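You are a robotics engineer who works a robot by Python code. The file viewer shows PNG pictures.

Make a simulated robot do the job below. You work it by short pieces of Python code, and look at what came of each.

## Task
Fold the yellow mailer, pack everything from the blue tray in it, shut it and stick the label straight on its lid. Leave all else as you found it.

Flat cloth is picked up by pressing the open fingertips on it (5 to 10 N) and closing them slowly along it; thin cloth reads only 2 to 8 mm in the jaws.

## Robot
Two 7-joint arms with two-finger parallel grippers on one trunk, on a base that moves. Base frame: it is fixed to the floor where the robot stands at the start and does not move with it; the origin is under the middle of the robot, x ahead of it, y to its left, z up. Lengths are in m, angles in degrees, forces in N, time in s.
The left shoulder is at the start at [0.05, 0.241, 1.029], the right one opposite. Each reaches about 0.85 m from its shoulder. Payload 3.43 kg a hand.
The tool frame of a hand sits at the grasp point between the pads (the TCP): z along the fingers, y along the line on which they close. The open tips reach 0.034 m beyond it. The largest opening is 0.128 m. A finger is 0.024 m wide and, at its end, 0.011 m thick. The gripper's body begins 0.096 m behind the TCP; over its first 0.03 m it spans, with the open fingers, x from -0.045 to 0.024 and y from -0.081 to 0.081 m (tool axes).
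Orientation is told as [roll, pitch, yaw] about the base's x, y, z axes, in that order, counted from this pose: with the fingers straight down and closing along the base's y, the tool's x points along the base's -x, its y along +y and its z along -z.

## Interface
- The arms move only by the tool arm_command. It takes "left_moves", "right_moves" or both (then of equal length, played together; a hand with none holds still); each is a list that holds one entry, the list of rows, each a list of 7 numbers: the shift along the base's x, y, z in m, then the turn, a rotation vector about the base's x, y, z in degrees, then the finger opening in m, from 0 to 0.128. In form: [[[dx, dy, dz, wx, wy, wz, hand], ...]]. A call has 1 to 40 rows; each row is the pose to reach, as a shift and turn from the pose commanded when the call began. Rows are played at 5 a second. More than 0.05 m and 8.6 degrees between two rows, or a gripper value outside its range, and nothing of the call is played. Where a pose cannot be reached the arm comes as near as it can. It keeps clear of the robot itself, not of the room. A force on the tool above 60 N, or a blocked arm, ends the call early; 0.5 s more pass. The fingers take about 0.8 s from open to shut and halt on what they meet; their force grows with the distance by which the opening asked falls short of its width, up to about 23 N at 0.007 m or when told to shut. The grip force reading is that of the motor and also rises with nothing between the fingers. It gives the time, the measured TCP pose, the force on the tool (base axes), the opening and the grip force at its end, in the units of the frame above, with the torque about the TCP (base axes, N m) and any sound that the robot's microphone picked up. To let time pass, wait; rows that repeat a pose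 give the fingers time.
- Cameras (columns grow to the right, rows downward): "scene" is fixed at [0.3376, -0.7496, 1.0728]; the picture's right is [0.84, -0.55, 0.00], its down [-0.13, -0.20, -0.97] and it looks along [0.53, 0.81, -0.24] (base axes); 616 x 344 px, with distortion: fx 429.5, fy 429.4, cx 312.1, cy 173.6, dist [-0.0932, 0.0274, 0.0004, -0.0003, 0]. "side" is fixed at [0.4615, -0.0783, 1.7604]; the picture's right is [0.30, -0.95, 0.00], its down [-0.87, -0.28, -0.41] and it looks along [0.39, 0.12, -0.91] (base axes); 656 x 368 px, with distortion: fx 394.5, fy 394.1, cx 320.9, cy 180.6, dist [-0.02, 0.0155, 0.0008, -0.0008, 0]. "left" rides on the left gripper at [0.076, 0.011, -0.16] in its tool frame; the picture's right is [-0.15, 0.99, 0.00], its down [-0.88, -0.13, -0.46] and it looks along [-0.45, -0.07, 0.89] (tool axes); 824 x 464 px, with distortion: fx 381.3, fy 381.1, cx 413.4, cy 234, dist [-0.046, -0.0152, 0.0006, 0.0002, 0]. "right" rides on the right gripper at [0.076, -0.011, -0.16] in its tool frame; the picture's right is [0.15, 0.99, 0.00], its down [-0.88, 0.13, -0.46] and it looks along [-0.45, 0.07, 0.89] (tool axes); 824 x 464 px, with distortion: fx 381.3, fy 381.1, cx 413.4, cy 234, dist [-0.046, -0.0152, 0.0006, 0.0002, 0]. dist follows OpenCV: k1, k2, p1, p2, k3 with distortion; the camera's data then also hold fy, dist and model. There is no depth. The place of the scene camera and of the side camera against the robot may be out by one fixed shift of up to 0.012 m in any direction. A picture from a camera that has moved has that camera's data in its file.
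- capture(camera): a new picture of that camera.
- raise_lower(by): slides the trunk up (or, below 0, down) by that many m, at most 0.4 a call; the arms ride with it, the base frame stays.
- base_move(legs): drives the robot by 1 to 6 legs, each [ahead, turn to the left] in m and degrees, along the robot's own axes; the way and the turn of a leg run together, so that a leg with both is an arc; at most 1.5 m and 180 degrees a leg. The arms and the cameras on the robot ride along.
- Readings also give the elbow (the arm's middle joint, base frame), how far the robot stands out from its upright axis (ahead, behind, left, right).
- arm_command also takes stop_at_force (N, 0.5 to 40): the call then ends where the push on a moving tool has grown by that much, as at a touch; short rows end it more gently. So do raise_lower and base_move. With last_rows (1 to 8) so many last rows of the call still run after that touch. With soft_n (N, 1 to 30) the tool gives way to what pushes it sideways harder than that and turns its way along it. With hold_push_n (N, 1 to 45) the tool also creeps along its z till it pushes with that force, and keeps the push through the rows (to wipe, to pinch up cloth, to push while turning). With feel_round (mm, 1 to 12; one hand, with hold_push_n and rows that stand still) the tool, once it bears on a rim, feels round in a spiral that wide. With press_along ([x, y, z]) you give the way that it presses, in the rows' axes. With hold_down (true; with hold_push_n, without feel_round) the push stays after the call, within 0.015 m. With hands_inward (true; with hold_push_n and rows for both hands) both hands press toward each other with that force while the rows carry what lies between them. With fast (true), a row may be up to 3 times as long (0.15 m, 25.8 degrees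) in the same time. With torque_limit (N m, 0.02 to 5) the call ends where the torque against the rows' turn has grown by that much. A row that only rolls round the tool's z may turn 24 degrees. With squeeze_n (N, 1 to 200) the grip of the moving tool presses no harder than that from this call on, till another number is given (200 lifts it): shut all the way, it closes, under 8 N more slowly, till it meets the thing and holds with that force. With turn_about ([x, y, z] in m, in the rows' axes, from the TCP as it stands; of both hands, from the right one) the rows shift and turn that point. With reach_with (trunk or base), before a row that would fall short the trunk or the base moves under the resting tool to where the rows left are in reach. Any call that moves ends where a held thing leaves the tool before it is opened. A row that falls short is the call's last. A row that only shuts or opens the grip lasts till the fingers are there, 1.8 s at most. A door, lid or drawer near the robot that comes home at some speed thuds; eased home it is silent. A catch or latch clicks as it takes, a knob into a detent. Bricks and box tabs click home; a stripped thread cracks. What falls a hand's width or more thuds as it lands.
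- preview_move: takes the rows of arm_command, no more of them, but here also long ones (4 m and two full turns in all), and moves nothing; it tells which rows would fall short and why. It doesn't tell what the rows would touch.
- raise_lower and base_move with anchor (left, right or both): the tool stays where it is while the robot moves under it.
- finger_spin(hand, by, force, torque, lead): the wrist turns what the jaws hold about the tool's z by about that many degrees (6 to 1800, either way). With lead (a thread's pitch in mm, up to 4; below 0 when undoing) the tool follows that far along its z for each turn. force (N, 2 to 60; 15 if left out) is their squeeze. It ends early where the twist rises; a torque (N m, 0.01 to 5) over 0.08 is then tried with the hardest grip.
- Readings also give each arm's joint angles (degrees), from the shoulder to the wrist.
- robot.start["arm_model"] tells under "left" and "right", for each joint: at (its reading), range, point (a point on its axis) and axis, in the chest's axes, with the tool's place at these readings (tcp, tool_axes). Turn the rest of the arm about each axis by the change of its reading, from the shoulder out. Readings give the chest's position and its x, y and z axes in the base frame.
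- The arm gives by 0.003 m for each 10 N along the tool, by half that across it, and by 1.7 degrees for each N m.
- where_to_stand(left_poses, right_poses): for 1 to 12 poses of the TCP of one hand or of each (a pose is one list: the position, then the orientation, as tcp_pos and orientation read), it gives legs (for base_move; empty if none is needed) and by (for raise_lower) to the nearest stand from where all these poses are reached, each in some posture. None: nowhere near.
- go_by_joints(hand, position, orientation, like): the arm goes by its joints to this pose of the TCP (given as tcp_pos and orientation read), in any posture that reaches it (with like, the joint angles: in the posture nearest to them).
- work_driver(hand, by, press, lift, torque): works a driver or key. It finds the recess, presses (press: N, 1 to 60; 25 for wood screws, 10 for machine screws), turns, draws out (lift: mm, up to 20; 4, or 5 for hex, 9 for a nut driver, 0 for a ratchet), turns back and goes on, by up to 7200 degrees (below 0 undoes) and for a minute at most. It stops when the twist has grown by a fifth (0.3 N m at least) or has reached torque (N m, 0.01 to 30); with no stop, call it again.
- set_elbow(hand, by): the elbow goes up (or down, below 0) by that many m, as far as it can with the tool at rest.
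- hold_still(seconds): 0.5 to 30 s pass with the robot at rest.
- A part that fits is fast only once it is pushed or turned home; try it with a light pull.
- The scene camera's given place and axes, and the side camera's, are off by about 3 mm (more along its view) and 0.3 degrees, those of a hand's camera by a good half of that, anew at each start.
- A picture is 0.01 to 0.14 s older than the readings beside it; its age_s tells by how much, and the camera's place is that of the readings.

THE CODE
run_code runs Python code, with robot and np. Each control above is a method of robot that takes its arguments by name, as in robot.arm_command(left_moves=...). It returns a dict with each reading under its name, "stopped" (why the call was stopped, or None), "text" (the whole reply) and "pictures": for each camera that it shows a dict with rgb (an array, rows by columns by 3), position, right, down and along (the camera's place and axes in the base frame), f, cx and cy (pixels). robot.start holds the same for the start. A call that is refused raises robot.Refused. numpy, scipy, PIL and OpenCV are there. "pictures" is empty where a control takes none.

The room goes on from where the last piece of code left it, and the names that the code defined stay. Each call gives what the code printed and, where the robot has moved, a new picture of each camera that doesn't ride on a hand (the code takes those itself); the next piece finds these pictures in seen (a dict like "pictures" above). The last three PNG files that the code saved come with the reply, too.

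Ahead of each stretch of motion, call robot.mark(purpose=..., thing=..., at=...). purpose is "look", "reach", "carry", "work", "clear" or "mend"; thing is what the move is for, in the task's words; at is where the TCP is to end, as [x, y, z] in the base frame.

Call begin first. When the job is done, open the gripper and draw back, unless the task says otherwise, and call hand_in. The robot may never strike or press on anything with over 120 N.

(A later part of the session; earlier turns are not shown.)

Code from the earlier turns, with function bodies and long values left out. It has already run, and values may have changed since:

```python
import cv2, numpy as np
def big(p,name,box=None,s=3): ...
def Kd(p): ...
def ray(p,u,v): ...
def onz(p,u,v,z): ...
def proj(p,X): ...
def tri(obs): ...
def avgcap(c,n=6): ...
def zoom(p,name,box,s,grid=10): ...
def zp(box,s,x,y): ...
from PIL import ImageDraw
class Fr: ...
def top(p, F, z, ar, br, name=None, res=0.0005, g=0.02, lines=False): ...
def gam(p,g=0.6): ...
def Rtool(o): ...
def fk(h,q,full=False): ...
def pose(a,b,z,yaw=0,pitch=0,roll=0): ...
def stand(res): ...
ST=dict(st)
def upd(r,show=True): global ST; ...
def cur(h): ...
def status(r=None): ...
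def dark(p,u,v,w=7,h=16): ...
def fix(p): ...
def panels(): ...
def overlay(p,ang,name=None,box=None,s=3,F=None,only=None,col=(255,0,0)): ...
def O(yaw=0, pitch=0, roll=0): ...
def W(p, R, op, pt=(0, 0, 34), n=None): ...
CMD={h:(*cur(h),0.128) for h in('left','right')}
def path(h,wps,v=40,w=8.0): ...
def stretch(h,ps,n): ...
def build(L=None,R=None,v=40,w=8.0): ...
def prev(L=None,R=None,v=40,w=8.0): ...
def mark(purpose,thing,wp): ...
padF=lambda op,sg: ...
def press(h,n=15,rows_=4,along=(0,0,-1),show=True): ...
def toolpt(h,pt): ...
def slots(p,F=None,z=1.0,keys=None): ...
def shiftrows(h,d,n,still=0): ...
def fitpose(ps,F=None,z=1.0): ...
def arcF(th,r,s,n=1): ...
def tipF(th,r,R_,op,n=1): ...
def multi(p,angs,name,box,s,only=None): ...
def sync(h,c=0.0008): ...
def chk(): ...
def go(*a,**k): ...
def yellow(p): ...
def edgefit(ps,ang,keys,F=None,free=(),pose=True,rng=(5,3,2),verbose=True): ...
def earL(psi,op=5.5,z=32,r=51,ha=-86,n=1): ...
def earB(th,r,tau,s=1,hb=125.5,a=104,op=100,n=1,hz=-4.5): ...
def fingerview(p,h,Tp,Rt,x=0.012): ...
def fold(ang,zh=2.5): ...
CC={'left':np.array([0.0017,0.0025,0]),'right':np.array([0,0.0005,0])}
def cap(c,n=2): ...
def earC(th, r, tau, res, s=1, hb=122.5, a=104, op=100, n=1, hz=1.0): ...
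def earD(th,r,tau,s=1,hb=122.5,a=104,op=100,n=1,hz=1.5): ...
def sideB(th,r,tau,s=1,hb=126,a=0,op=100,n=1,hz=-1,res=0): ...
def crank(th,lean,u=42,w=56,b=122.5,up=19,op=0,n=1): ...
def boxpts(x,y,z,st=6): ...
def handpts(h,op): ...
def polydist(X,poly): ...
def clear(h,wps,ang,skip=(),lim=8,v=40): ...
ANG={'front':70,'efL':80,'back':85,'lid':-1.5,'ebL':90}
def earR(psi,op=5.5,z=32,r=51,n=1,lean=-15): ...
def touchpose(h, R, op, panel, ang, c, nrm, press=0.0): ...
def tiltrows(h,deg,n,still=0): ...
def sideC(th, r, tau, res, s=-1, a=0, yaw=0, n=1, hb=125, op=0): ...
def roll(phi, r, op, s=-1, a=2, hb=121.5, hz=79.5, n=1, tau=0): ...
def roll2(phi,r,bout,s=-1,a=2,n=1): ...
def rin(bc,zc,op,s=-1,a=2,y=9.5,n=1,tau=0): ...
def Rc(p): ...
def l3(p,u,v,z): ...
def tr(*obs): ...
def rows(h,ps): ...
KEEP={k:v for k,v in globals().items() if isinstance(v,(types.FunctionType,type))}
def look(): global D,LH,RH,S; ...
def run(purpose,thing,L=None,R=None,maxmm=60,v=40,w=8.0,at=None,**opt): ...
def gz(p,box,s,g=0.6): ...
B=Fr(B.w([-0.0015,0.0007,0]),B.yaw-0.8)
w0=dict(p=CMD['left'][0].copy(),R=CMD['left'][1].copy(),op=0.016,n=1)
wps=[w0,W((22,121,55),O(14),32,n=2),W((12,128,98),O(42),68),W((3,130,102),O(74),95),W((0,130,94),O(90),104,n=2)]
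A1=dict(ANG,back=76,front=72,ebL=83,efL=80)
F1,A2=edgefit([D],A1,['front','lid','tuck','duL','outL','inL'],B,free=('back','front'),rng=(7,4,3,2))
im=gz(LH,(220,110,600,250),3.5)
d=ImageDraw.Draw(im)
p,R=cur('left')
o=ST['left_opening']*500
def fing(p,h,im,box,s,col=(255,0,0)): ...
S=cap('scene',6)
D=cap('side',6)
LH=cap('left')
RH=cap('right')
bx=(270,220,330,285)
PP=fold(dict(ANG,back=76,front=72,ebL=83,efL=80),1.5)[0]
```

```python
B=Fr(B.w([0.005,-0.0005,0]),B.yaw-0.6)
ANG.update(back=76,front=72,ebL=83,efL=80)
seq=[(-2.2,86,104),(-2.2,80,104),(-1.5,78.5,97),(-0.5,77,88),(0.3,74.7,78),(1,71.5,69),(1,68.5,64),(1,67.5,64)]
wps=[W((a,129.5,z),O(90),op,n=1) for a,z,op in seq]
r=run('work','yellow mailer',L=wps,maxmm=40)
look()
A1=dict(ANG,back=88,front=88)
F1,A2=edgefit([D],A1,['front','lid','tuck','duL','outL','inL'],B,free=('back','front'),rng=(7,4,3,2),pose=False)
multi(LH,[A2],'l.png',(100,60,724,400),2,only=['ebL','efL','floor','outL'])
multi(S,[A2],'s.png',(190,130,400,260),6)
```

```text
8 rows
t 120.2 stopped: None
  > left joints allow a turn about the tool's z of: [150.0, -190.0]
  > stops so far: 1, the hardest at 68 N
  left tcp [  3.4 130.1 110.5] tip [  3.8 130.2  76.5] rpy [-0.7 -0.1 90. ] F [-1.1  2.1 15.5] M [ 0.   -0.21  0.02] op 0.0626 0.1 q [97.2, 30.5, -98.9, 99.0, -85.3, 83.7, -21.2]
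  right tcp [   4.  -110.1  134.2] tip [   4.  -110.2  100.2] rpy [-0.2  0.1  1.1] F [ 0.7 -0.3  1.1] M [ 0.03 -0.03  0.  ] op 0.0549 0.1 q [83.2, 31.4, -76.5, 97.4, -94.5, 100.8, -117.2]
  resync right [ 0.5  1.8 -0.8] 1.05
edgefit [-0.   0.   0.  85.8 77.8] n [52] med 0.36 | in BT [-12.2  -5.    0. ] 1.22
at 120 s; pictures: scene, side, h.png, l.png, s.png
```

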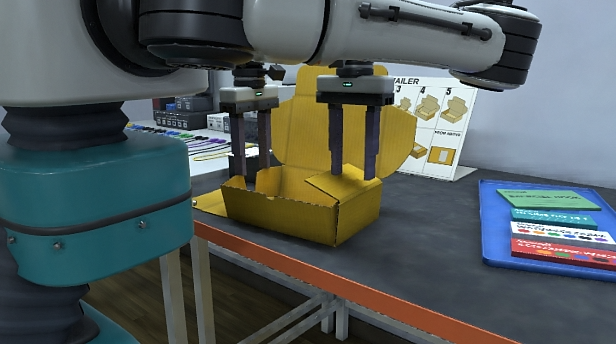

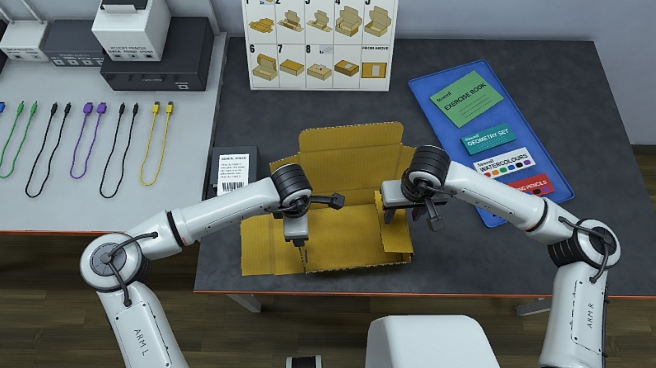

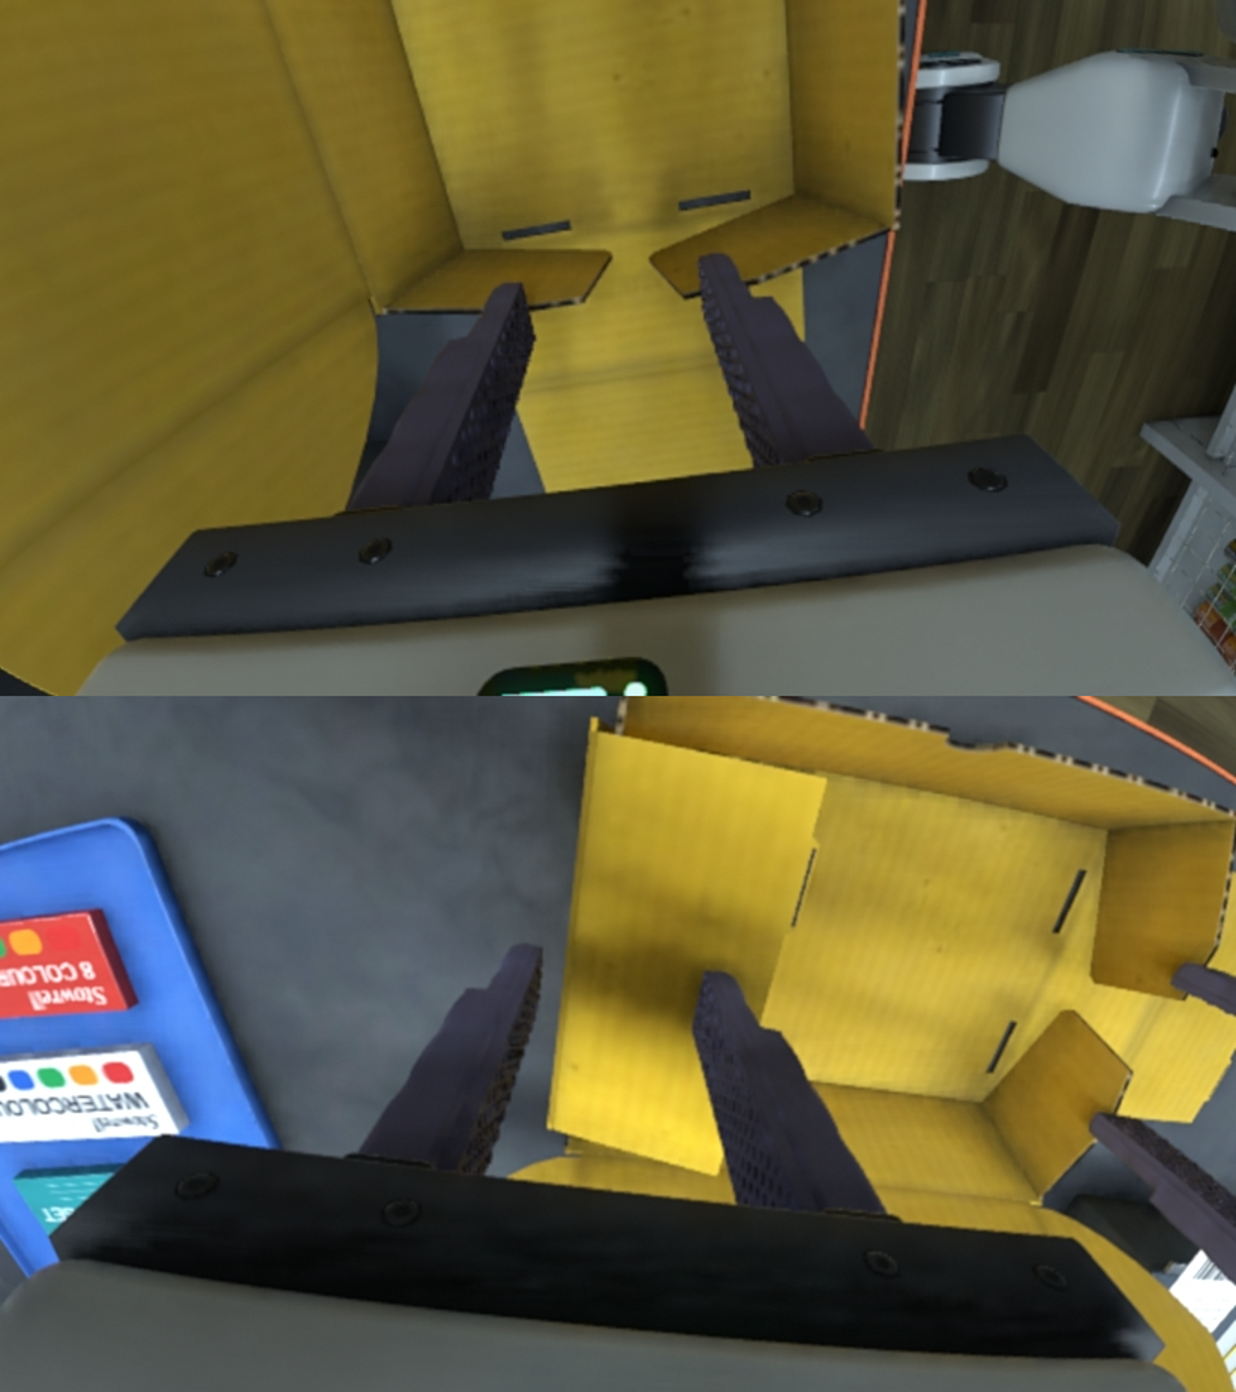

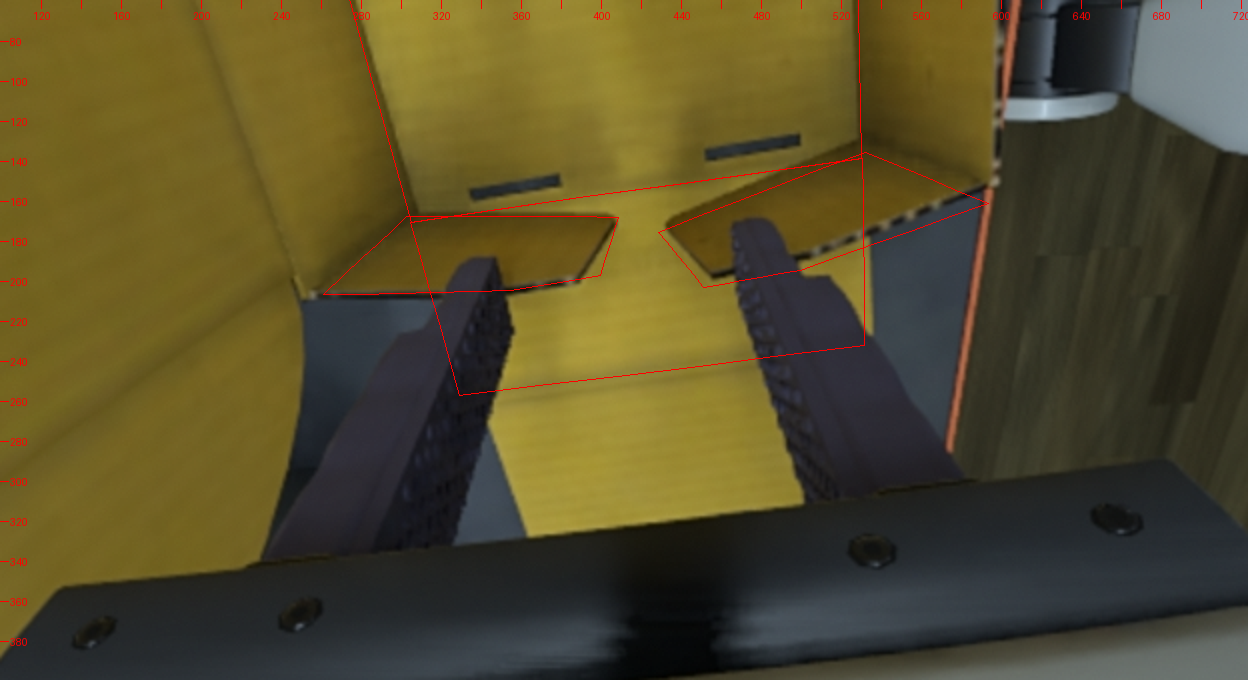

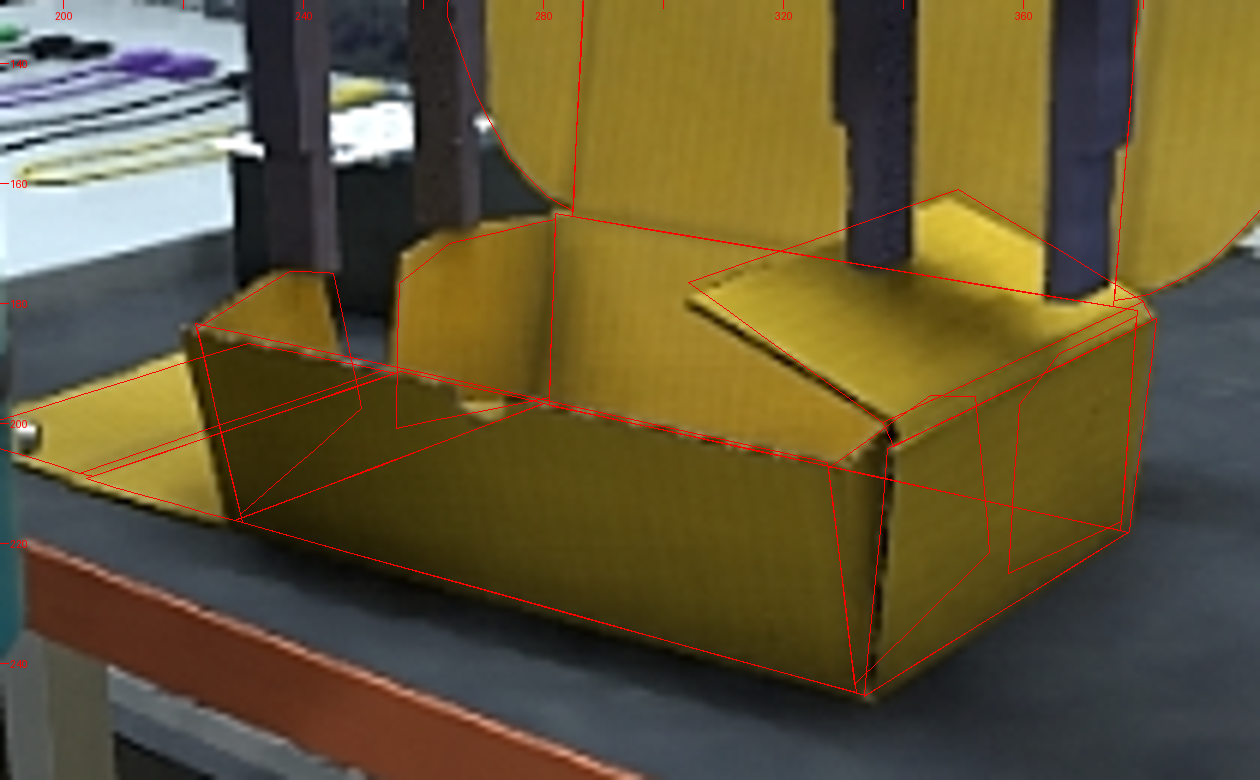

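```python
seq=[(1,66,58,-0.8),(1.2,64.2,52,-1.6),(1.4,62.3,46,-2.4),(1.6,60.3,40,-3.2),(1.8,59,36,-4)]
wps=[W((a,129.5,z),O(90,pt_),op,n=1) for a,z,op,pt_ in seq]
r=run('work','yellow mailer',L=wps,maxmm=20)
look()
print(slots(LH,B,3)); print(slots(RH,B,3))
A1=dict(ANG,back=88,front=88)
F1,A2=edgefit([D],A1,['front','lid','tuck','duL','outL','inL'],B,free=('back','front'),rng=(9,6,4,3,2))
multi(LH,[A2],'l.png',(100,60,724,400),2,only=['ebL','efL','floor','outL'])
multi(S,[A2],'s.png',(190,130,400,260),6)
```

```text
5 rows
t 121.4 stopped: None
  > left joints allow a turn about the tool's z of: [150.0, -190.0]
  > stops so far: 1, the hardest at 68 N
  left tcp [  0.5 130.2 101.9] tip [  3.1 130.1  68. ] rpy [-4.4  0.2 90.2] F [-3.3  0.1 15.2] M [ 0.02 -0.12  0.01] op 0.0348 0.2 q [97.8, 31.5, -101.1, 103.0, -89.1, 80.2, -17.8]
  right tcp [   3.9 -110.2  134.4] tip [   3.8 -110.2  100.4] rpy [-0.1  0.1  1.2] F [ 1.6 -0.4  0.7] M [ 0.02 -0.01 -0.01] op 0.0549 0.2 q [83.2, 31.4, -76.5, 97.4, -94.5, 100.8, -117.3]
{'LF': (array([-44.53223311, 115.69378546,   3.        ]), array([484.57299226, 138.18734641]), np.float64(32.75), np.float64(4.75)), 'LR': (array([ 39.97280534, 117.84017176,   3.        ]), array([362.97826076, 156.45270167]), np.float64(33.0), np.float64(4.75))}
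{'LF': (array([-46.70347938, 119.15773196,   3.        ]), array([711.72533274, 138.59053292]), np.float64(33.5), np.float64(4.5)), 'LR': (array([ 40.10481651, 120.78772936,   3.        ]), array([666.52303166, 235.45038759]), np.float64(33.5), np.float64(4.5))}
edgefit [-4.2  0.2  1.3 89.2 78.5] n [152] med 0.16 | in BT [-16.4  -4.9   0. ] 2.55
at 121 s; pictures: scene, side, h.png, l.png, s.png
```

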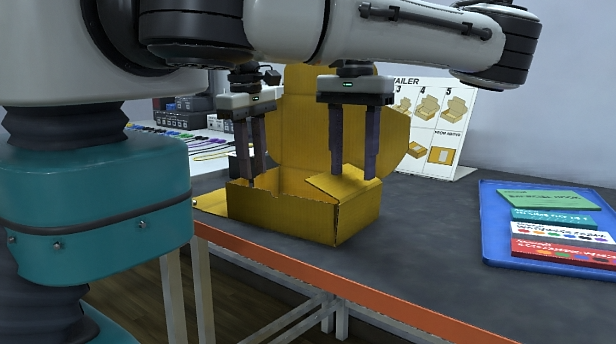

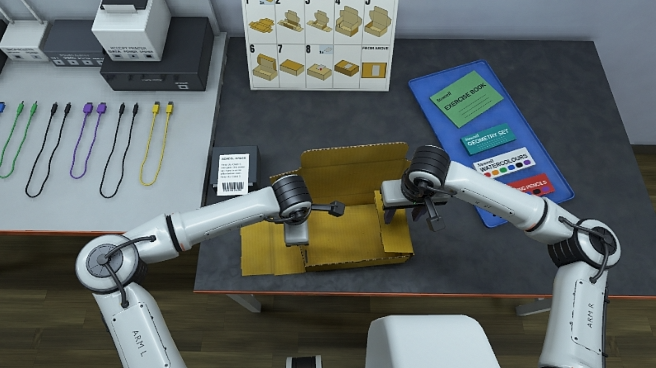

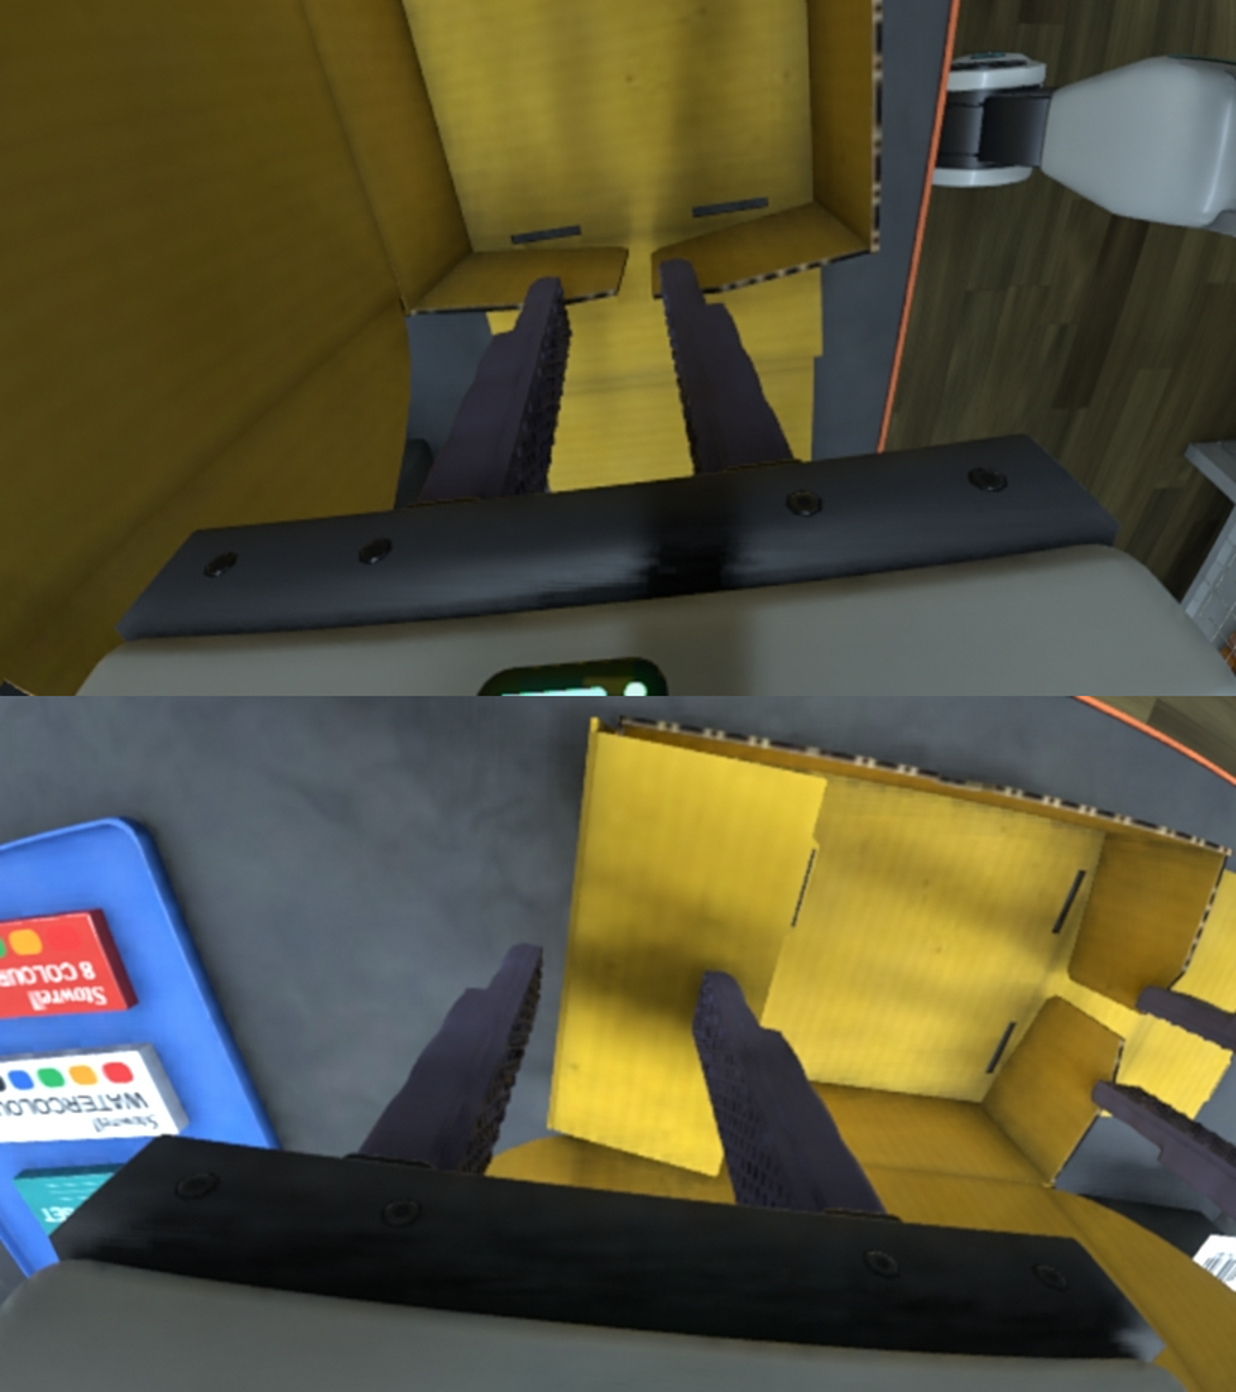

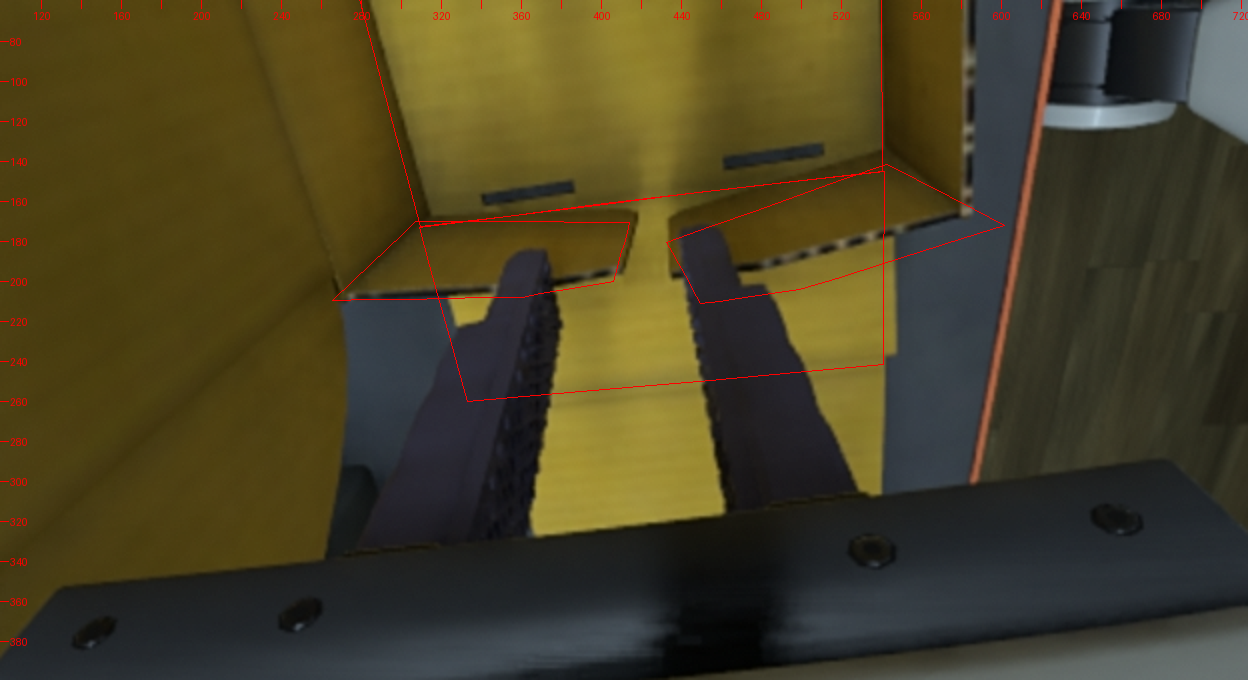

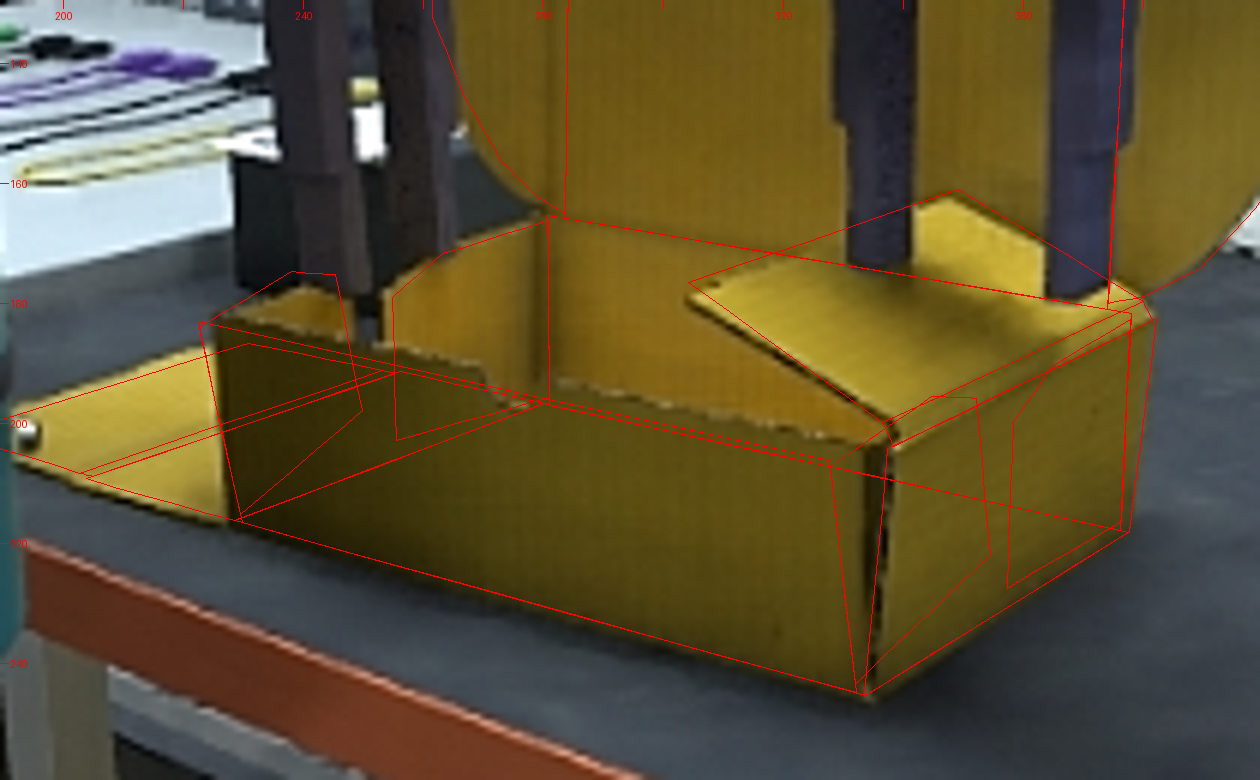

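```python
B=Fr(B.w([-0.0015,0,0]),B.yaw+1.2)
ANG.update(back=88.5,front=89,lid=0)
status()
def pads(bi,bo,z,s=-1,a=2,n=1): return W((a,s*(bi+bo)/2,z),O(0),bo-bi,n=n)
KEEP['pads']=pads
a0=float(B.l(CMD['right'][0])[0]*1000); print(a0)
wps=[pads(79.5,135,91,a=a0,n=2),pads(78.3,133,80.5,a=a0,n=2),pads(78.5,131.5,68.5,a=a0,n=2),pads(82,129.5,56.5,a=a0,n=2),pads(88,128,46,a=a0,n=2),pads(96.5,127.5,37.5,a=a0,n=2)]
r=run('work','yellow mailer',R=wps,maxmm=75,stop_at_force=9)
look()
A1=dict(ANG,outR=89,brR=75,inR=76)
multi(S,[A1],'s.png',(190,130,400,260),6)
```

```text
left tcp [  4.7 130.1 101.9] tip [  7.3 130.   68. ] rpy [-4.4  0.2 89. ] F [-3.3  0.2 15.2] M [ 0.01 -0.12  0.01] op 0.0348 0.2 q [97.8, 31.5, -101.1, 103.0, -89.1, 80.2, -17.8]
  right tcp [   3.1 -110.2  134.4] tip [   3.  -110.3  100.4] rpy [-0.1  0.1  0. ] F [ 1.6 -0.4  0.7] M [ 0.02 -0.01 -0.01] op 0.0549 0.2 q [83.2, 31.4, -76.5, 97.4, -94.5, 100.8, -117.3]
3.214247709660763
12 rows
t 124.5 stopped: None
  > right joints allow a turn about the tool's z of: [290.0, -50.0]
  > stops so far: 1, the hardest at 68 N
  left tcp [  4.8 130.4 101.8] tip [  7.4 130.2  67.9] rpy [-4.4  0.3 88.9] F [-2.5  1.  15. ] M [ 0.02 -0.17  0.03] op 0.0348 0.1 q [97.8, 31.6, -101.1, 103.0, -89.1, 80.1, -18.0]
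  right tcp [   5.2 -113.2   74.2] tip [   5.3 -113.    40.2] rpy [ 0.4 -0.1  0.1] F [0.5 0.8 4.1] M [ 0.06 -0.    0.03] op 0.0292 1.1 q [77.3, 32.6, -79.8, 97.7, -100.0, 94.3, -118.6]
at 124 s; pictures: scene, side, h.png, s.png
```

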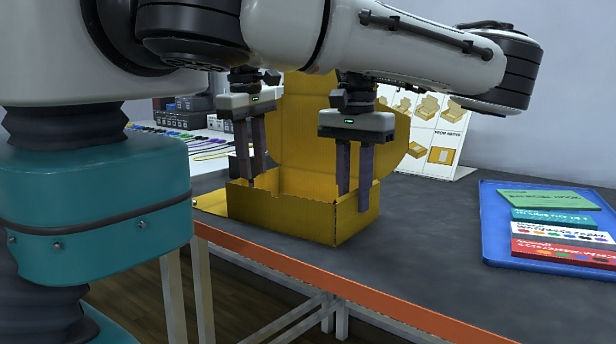

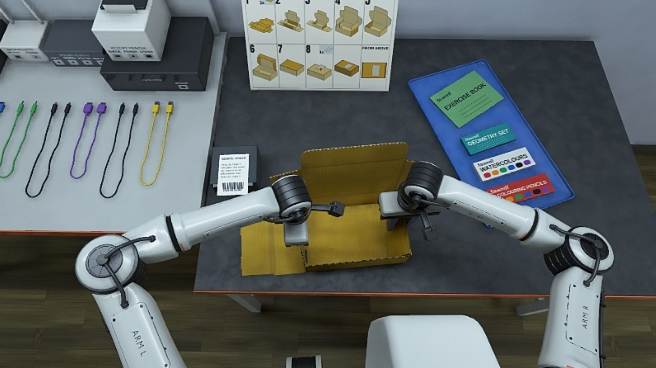

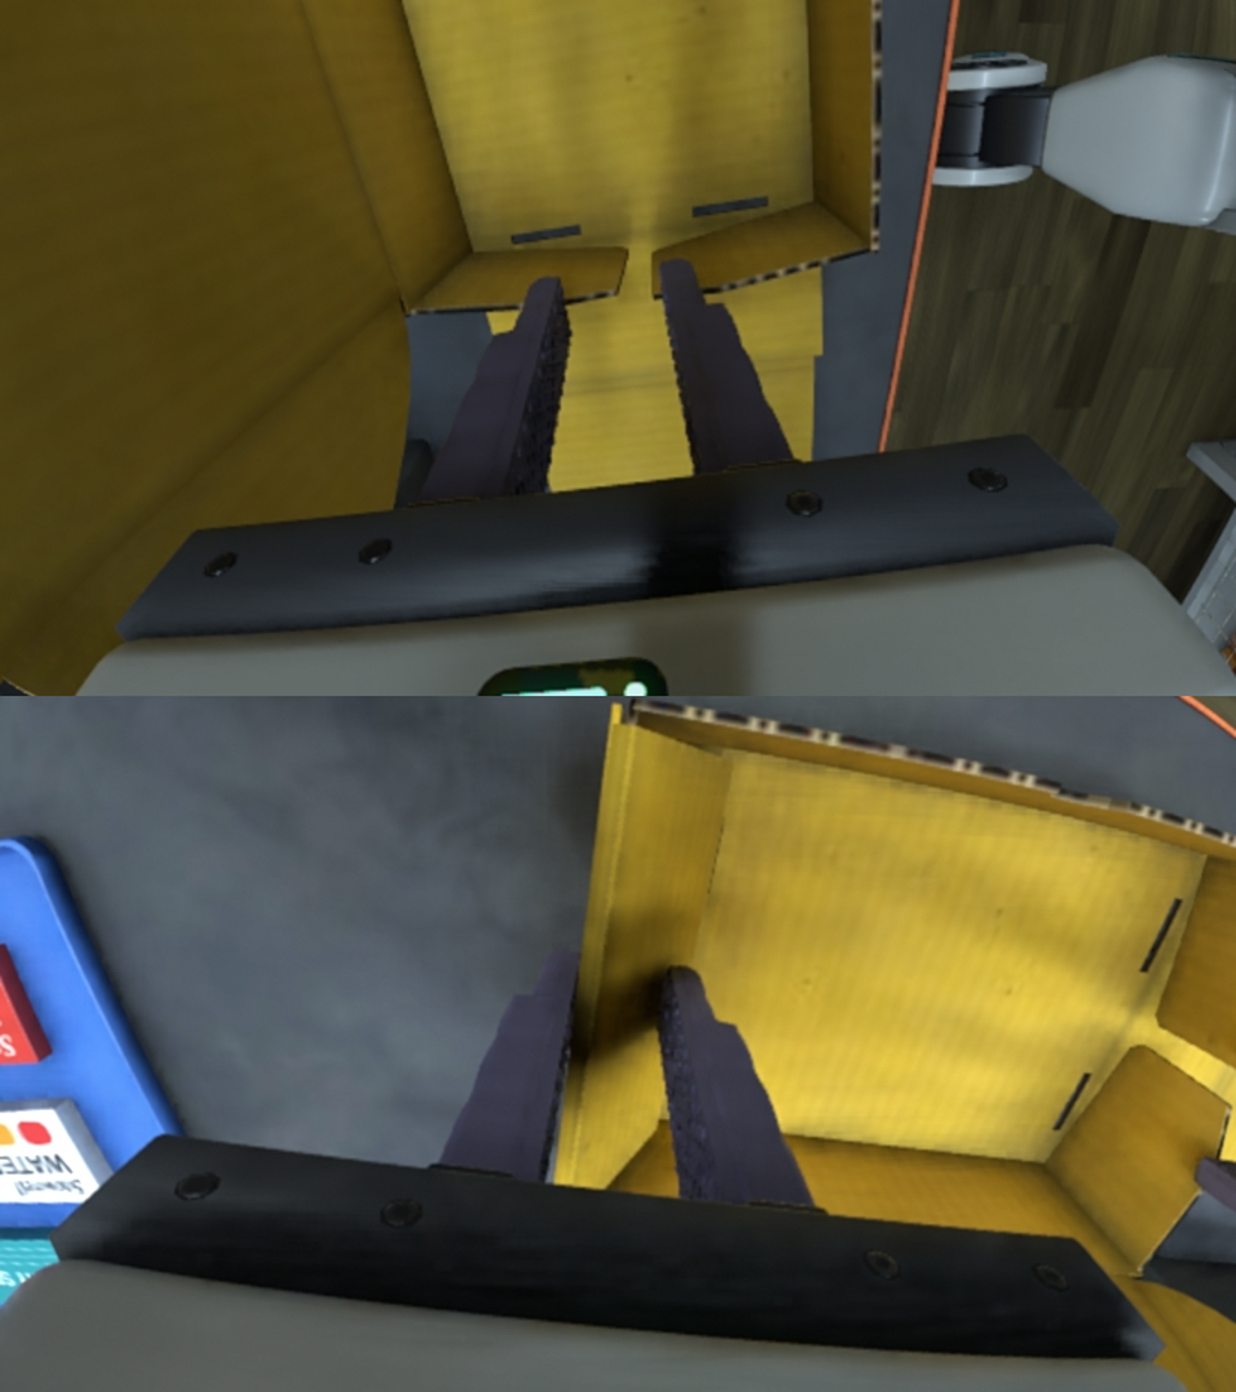

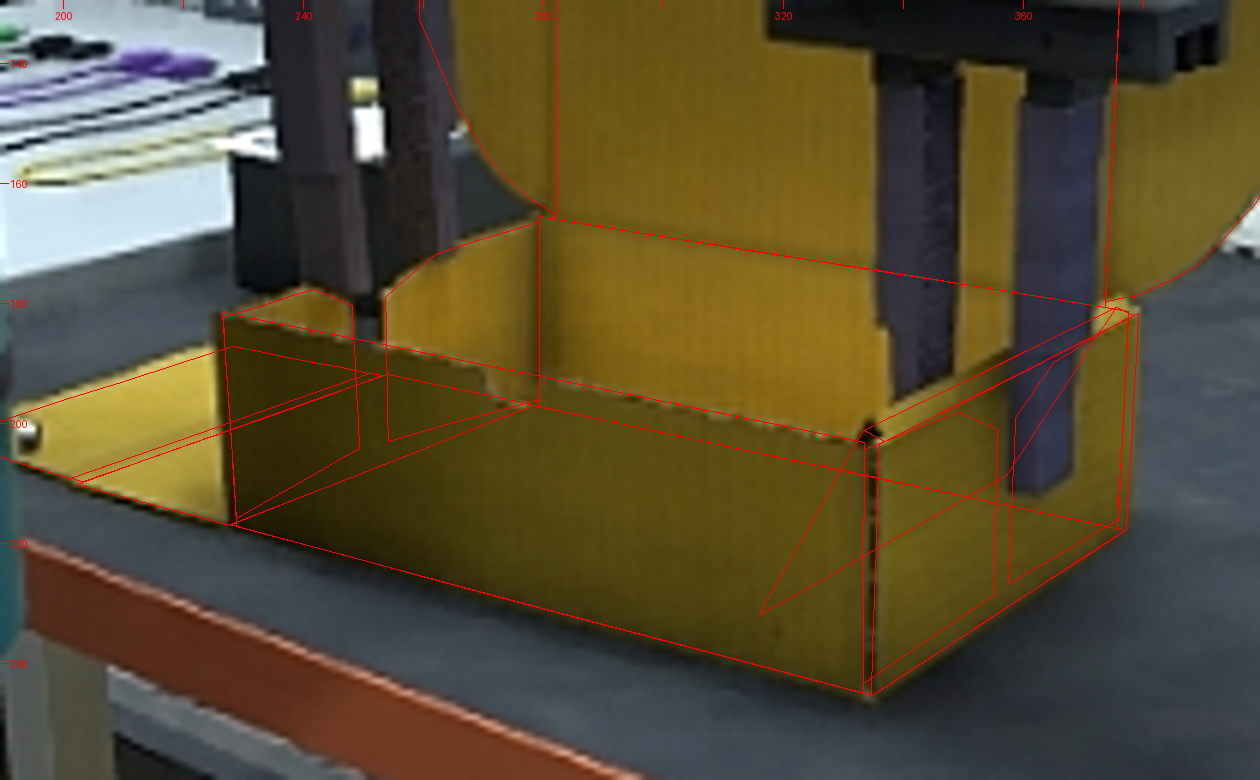

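```python
wps=[pads(103,127.2,34.5,a=a0),pads(109,127,33,a=a0),pads(114,127,33,a=a0),W((a0,-122,33),O(0),4,n=1),W((a0,-122,32),O(0),0,n=1),W((a0,-122,29),O(0),0,n=1)]
r=run('work','yellow mailer',R=wps,maxmm=25)
print(r['text'])
look()
A1=dict(ANG,outR=90,brR=90,inR=90)
multi(S,[A1],'s.png',(190,130,400,260),6)
```

```text
6 rows
t 126.0 stopped: None
  > right joints allow a turn about the tool's z of: [300.0, -50.0]
  > stops so far: 1, the hardest at 68 N
  left tcp [  4.8 130.5 101.8] tip [  7.5 130.3  67.9] rpy [-4.5  0.3 88.6] F [-2.2  0.9 13.3] M [ 0.02 -0.14 -0.05] op 0.035 0.0 q [97.7, 31.6, -101.1, 103.0, -89.2, 80.1, -18.0]
  right tcp [   4.9 -122.7   67.1] tip [   4.9 -122.4   33.1] rpy [0.5 0.  0.4] F [-0.7  0.7  7. ] M [ 0.    0.09 -0.01] op 0.0099 17.1 q [76.6, 34.0, -80.0, 97.7, -100.3, 93.5, -120.0]
time: 126.0
left_tcp_pos: [0.7139, 0.0578, 0.8836]
left_orientation: [-4.5, 0.3, 111.5]
left_contact_force: [-2.4, 0.0, 13.3]
left_moment: [0.07, -0.12, -0.05]
left_opening: 0.035
left_finger_force: 0.0
left_joint angles: [97.7, 31.6, -101.1, 103.0, -89.2, 80.1, -18.0]
left_elbow: [0.4893, 0.2679, 1.1576]
right_tcp_pos: [0.8124, -0.1755, 0.8489]
right_orientation: [0.5, 0.0, 23.3]
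right_contact_force: [-0.9, 0.4, 7.0]
right_moment: [-0.03, 0.08, -0.01]
right_opening: 0.0099
right_finger_force: 17.1
right_joint angles: [76.6, 34.0, -80.0, 97.7, -100.3, 93.5, -120.0]
right_elbow: [0.7604, -0.4724, 1.0666]
right joints allow a turn about the tool's z of: [300.0, -50.0]
trunk travel left (down, up): [-0.296, 0.105]
robot x, y, heading: [0.3272, -0.2123, 20.9]
stands out: [0.515, 0.28, 0.449, 0.462]
chest position: [0.3247, -0.2111, 1.1258]
chest axes: [[0.9354, 0.3535, 0.0019], [-0.3535, 0.9354, -0.0001], [-0.0018, -0.0006, 1.0]]
stops so far: 1, the hardest at 68 N
at 127 s; pictures: scene, side, h.png, s.png
```

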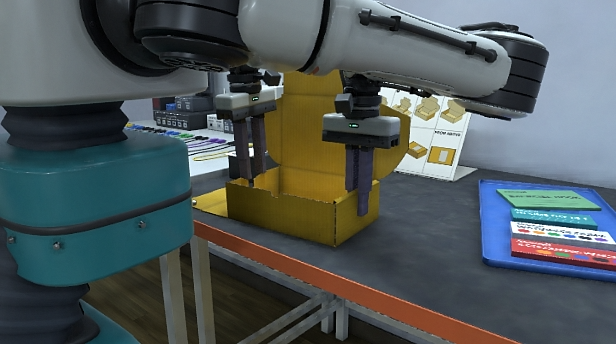

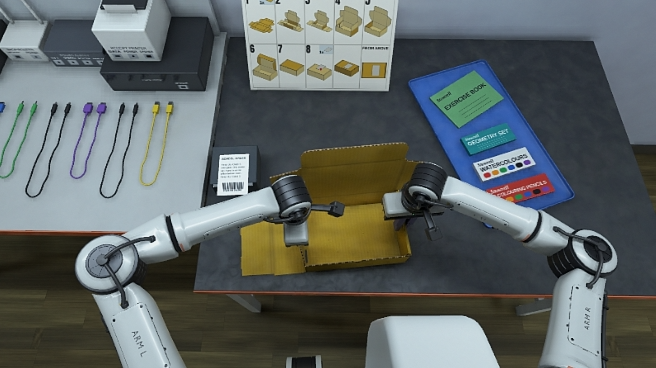

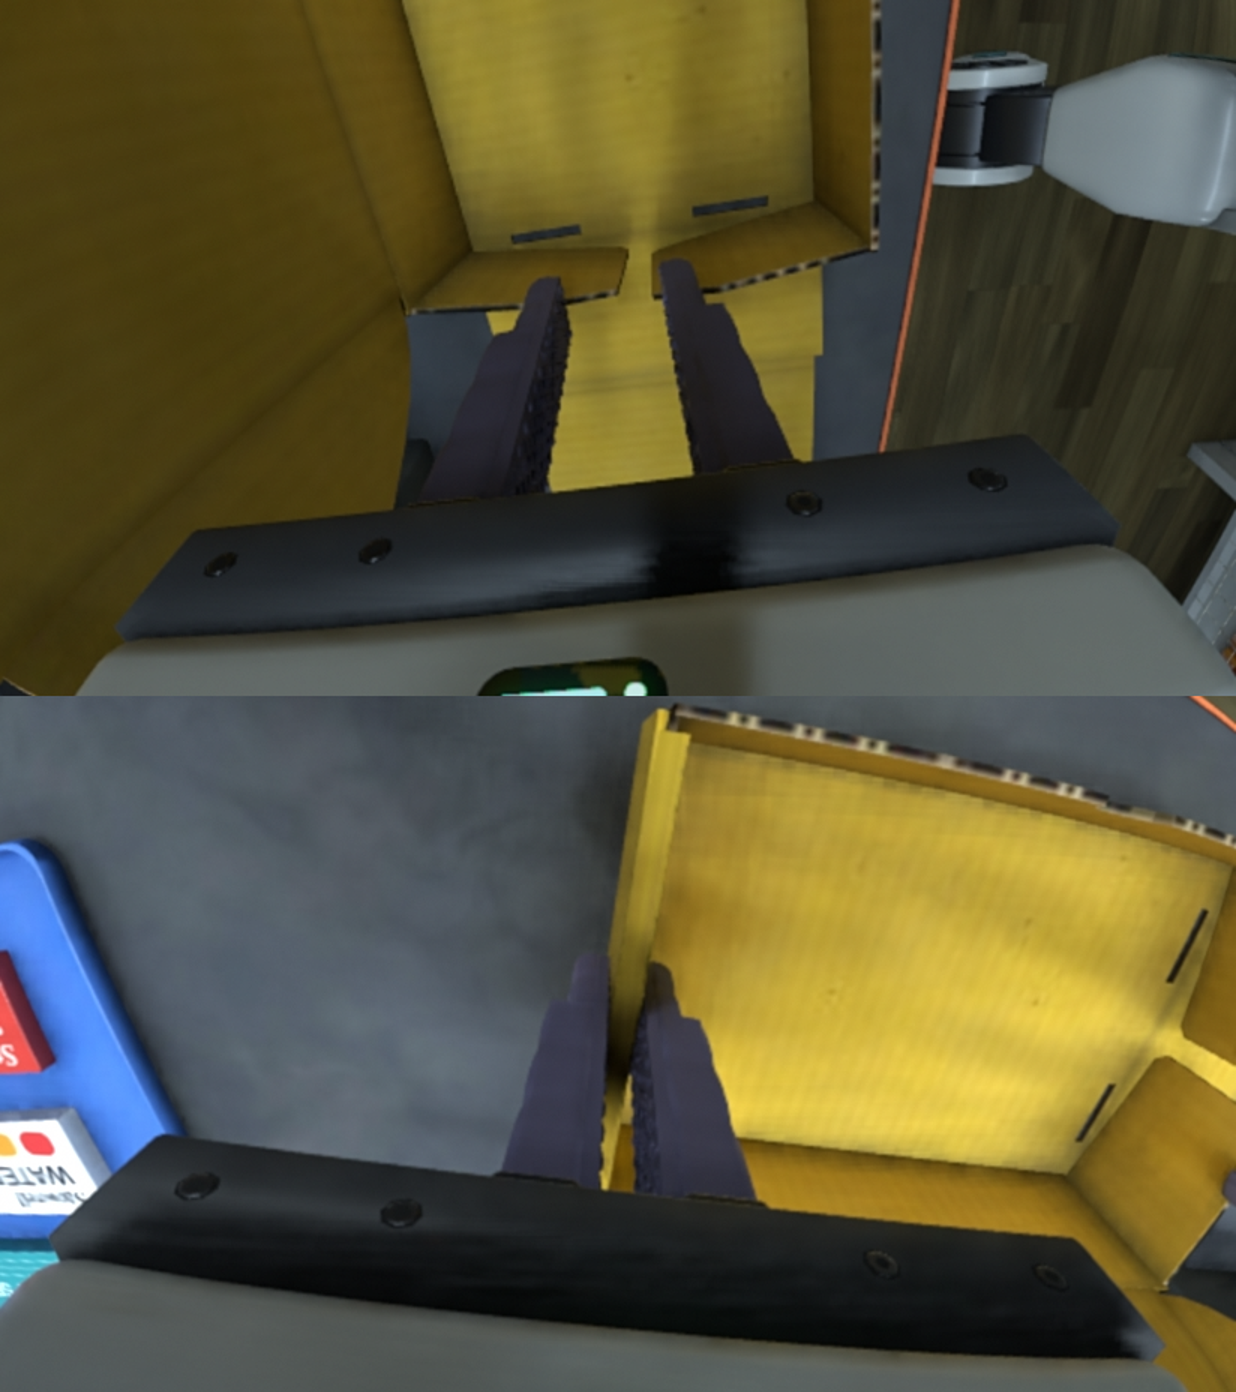

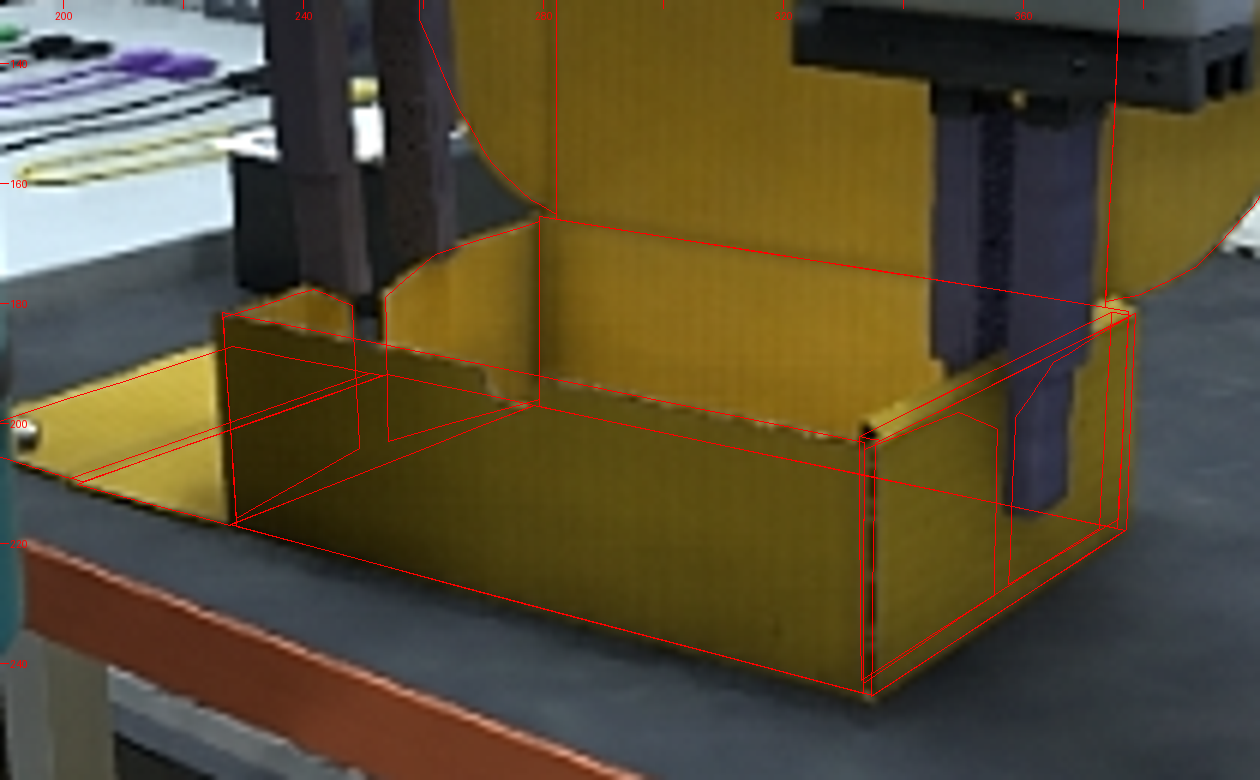

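```python
mark('work','yellow mailer',cur('right')[0]-[0,0,0.003])
r=press('right',26,4)
look()
gz(cap('scene',4),(320,170,390,255),12).save('s.png')
```

```text
t 127.5 stopped: None
  > right joints allow a turn about the tool's z of: [300.0, -50.0]
  > stops so far: 1, the hardest at 68 N
  left tcp [  4.6 130.7 101.7] tip [  7.4 130.5  67.8] rpy [-4.6  0.3 88.7] F [ 0.2 -0.1 13.3] M [ 0.01 -0.21 -0.03] op 0.035 0.0 q [97.6, 31.6, -101.2, 102.9, -89.4, 79.9, -18.0]
  right tcp [   4.6 -124.1   66.5] tip [   4.6 -124.1   32.5] rpy [0.1 0.  0.2] F [-4.9 -1.5 26.5] M [-0.24  0.25  0.01] op 0.0083 23.2 q [76.5, 33.7, -80.2, 97.4, -100.6, 93.6, -120.0]
at 128 s; pictures: scene, side, h.png, s.png
```

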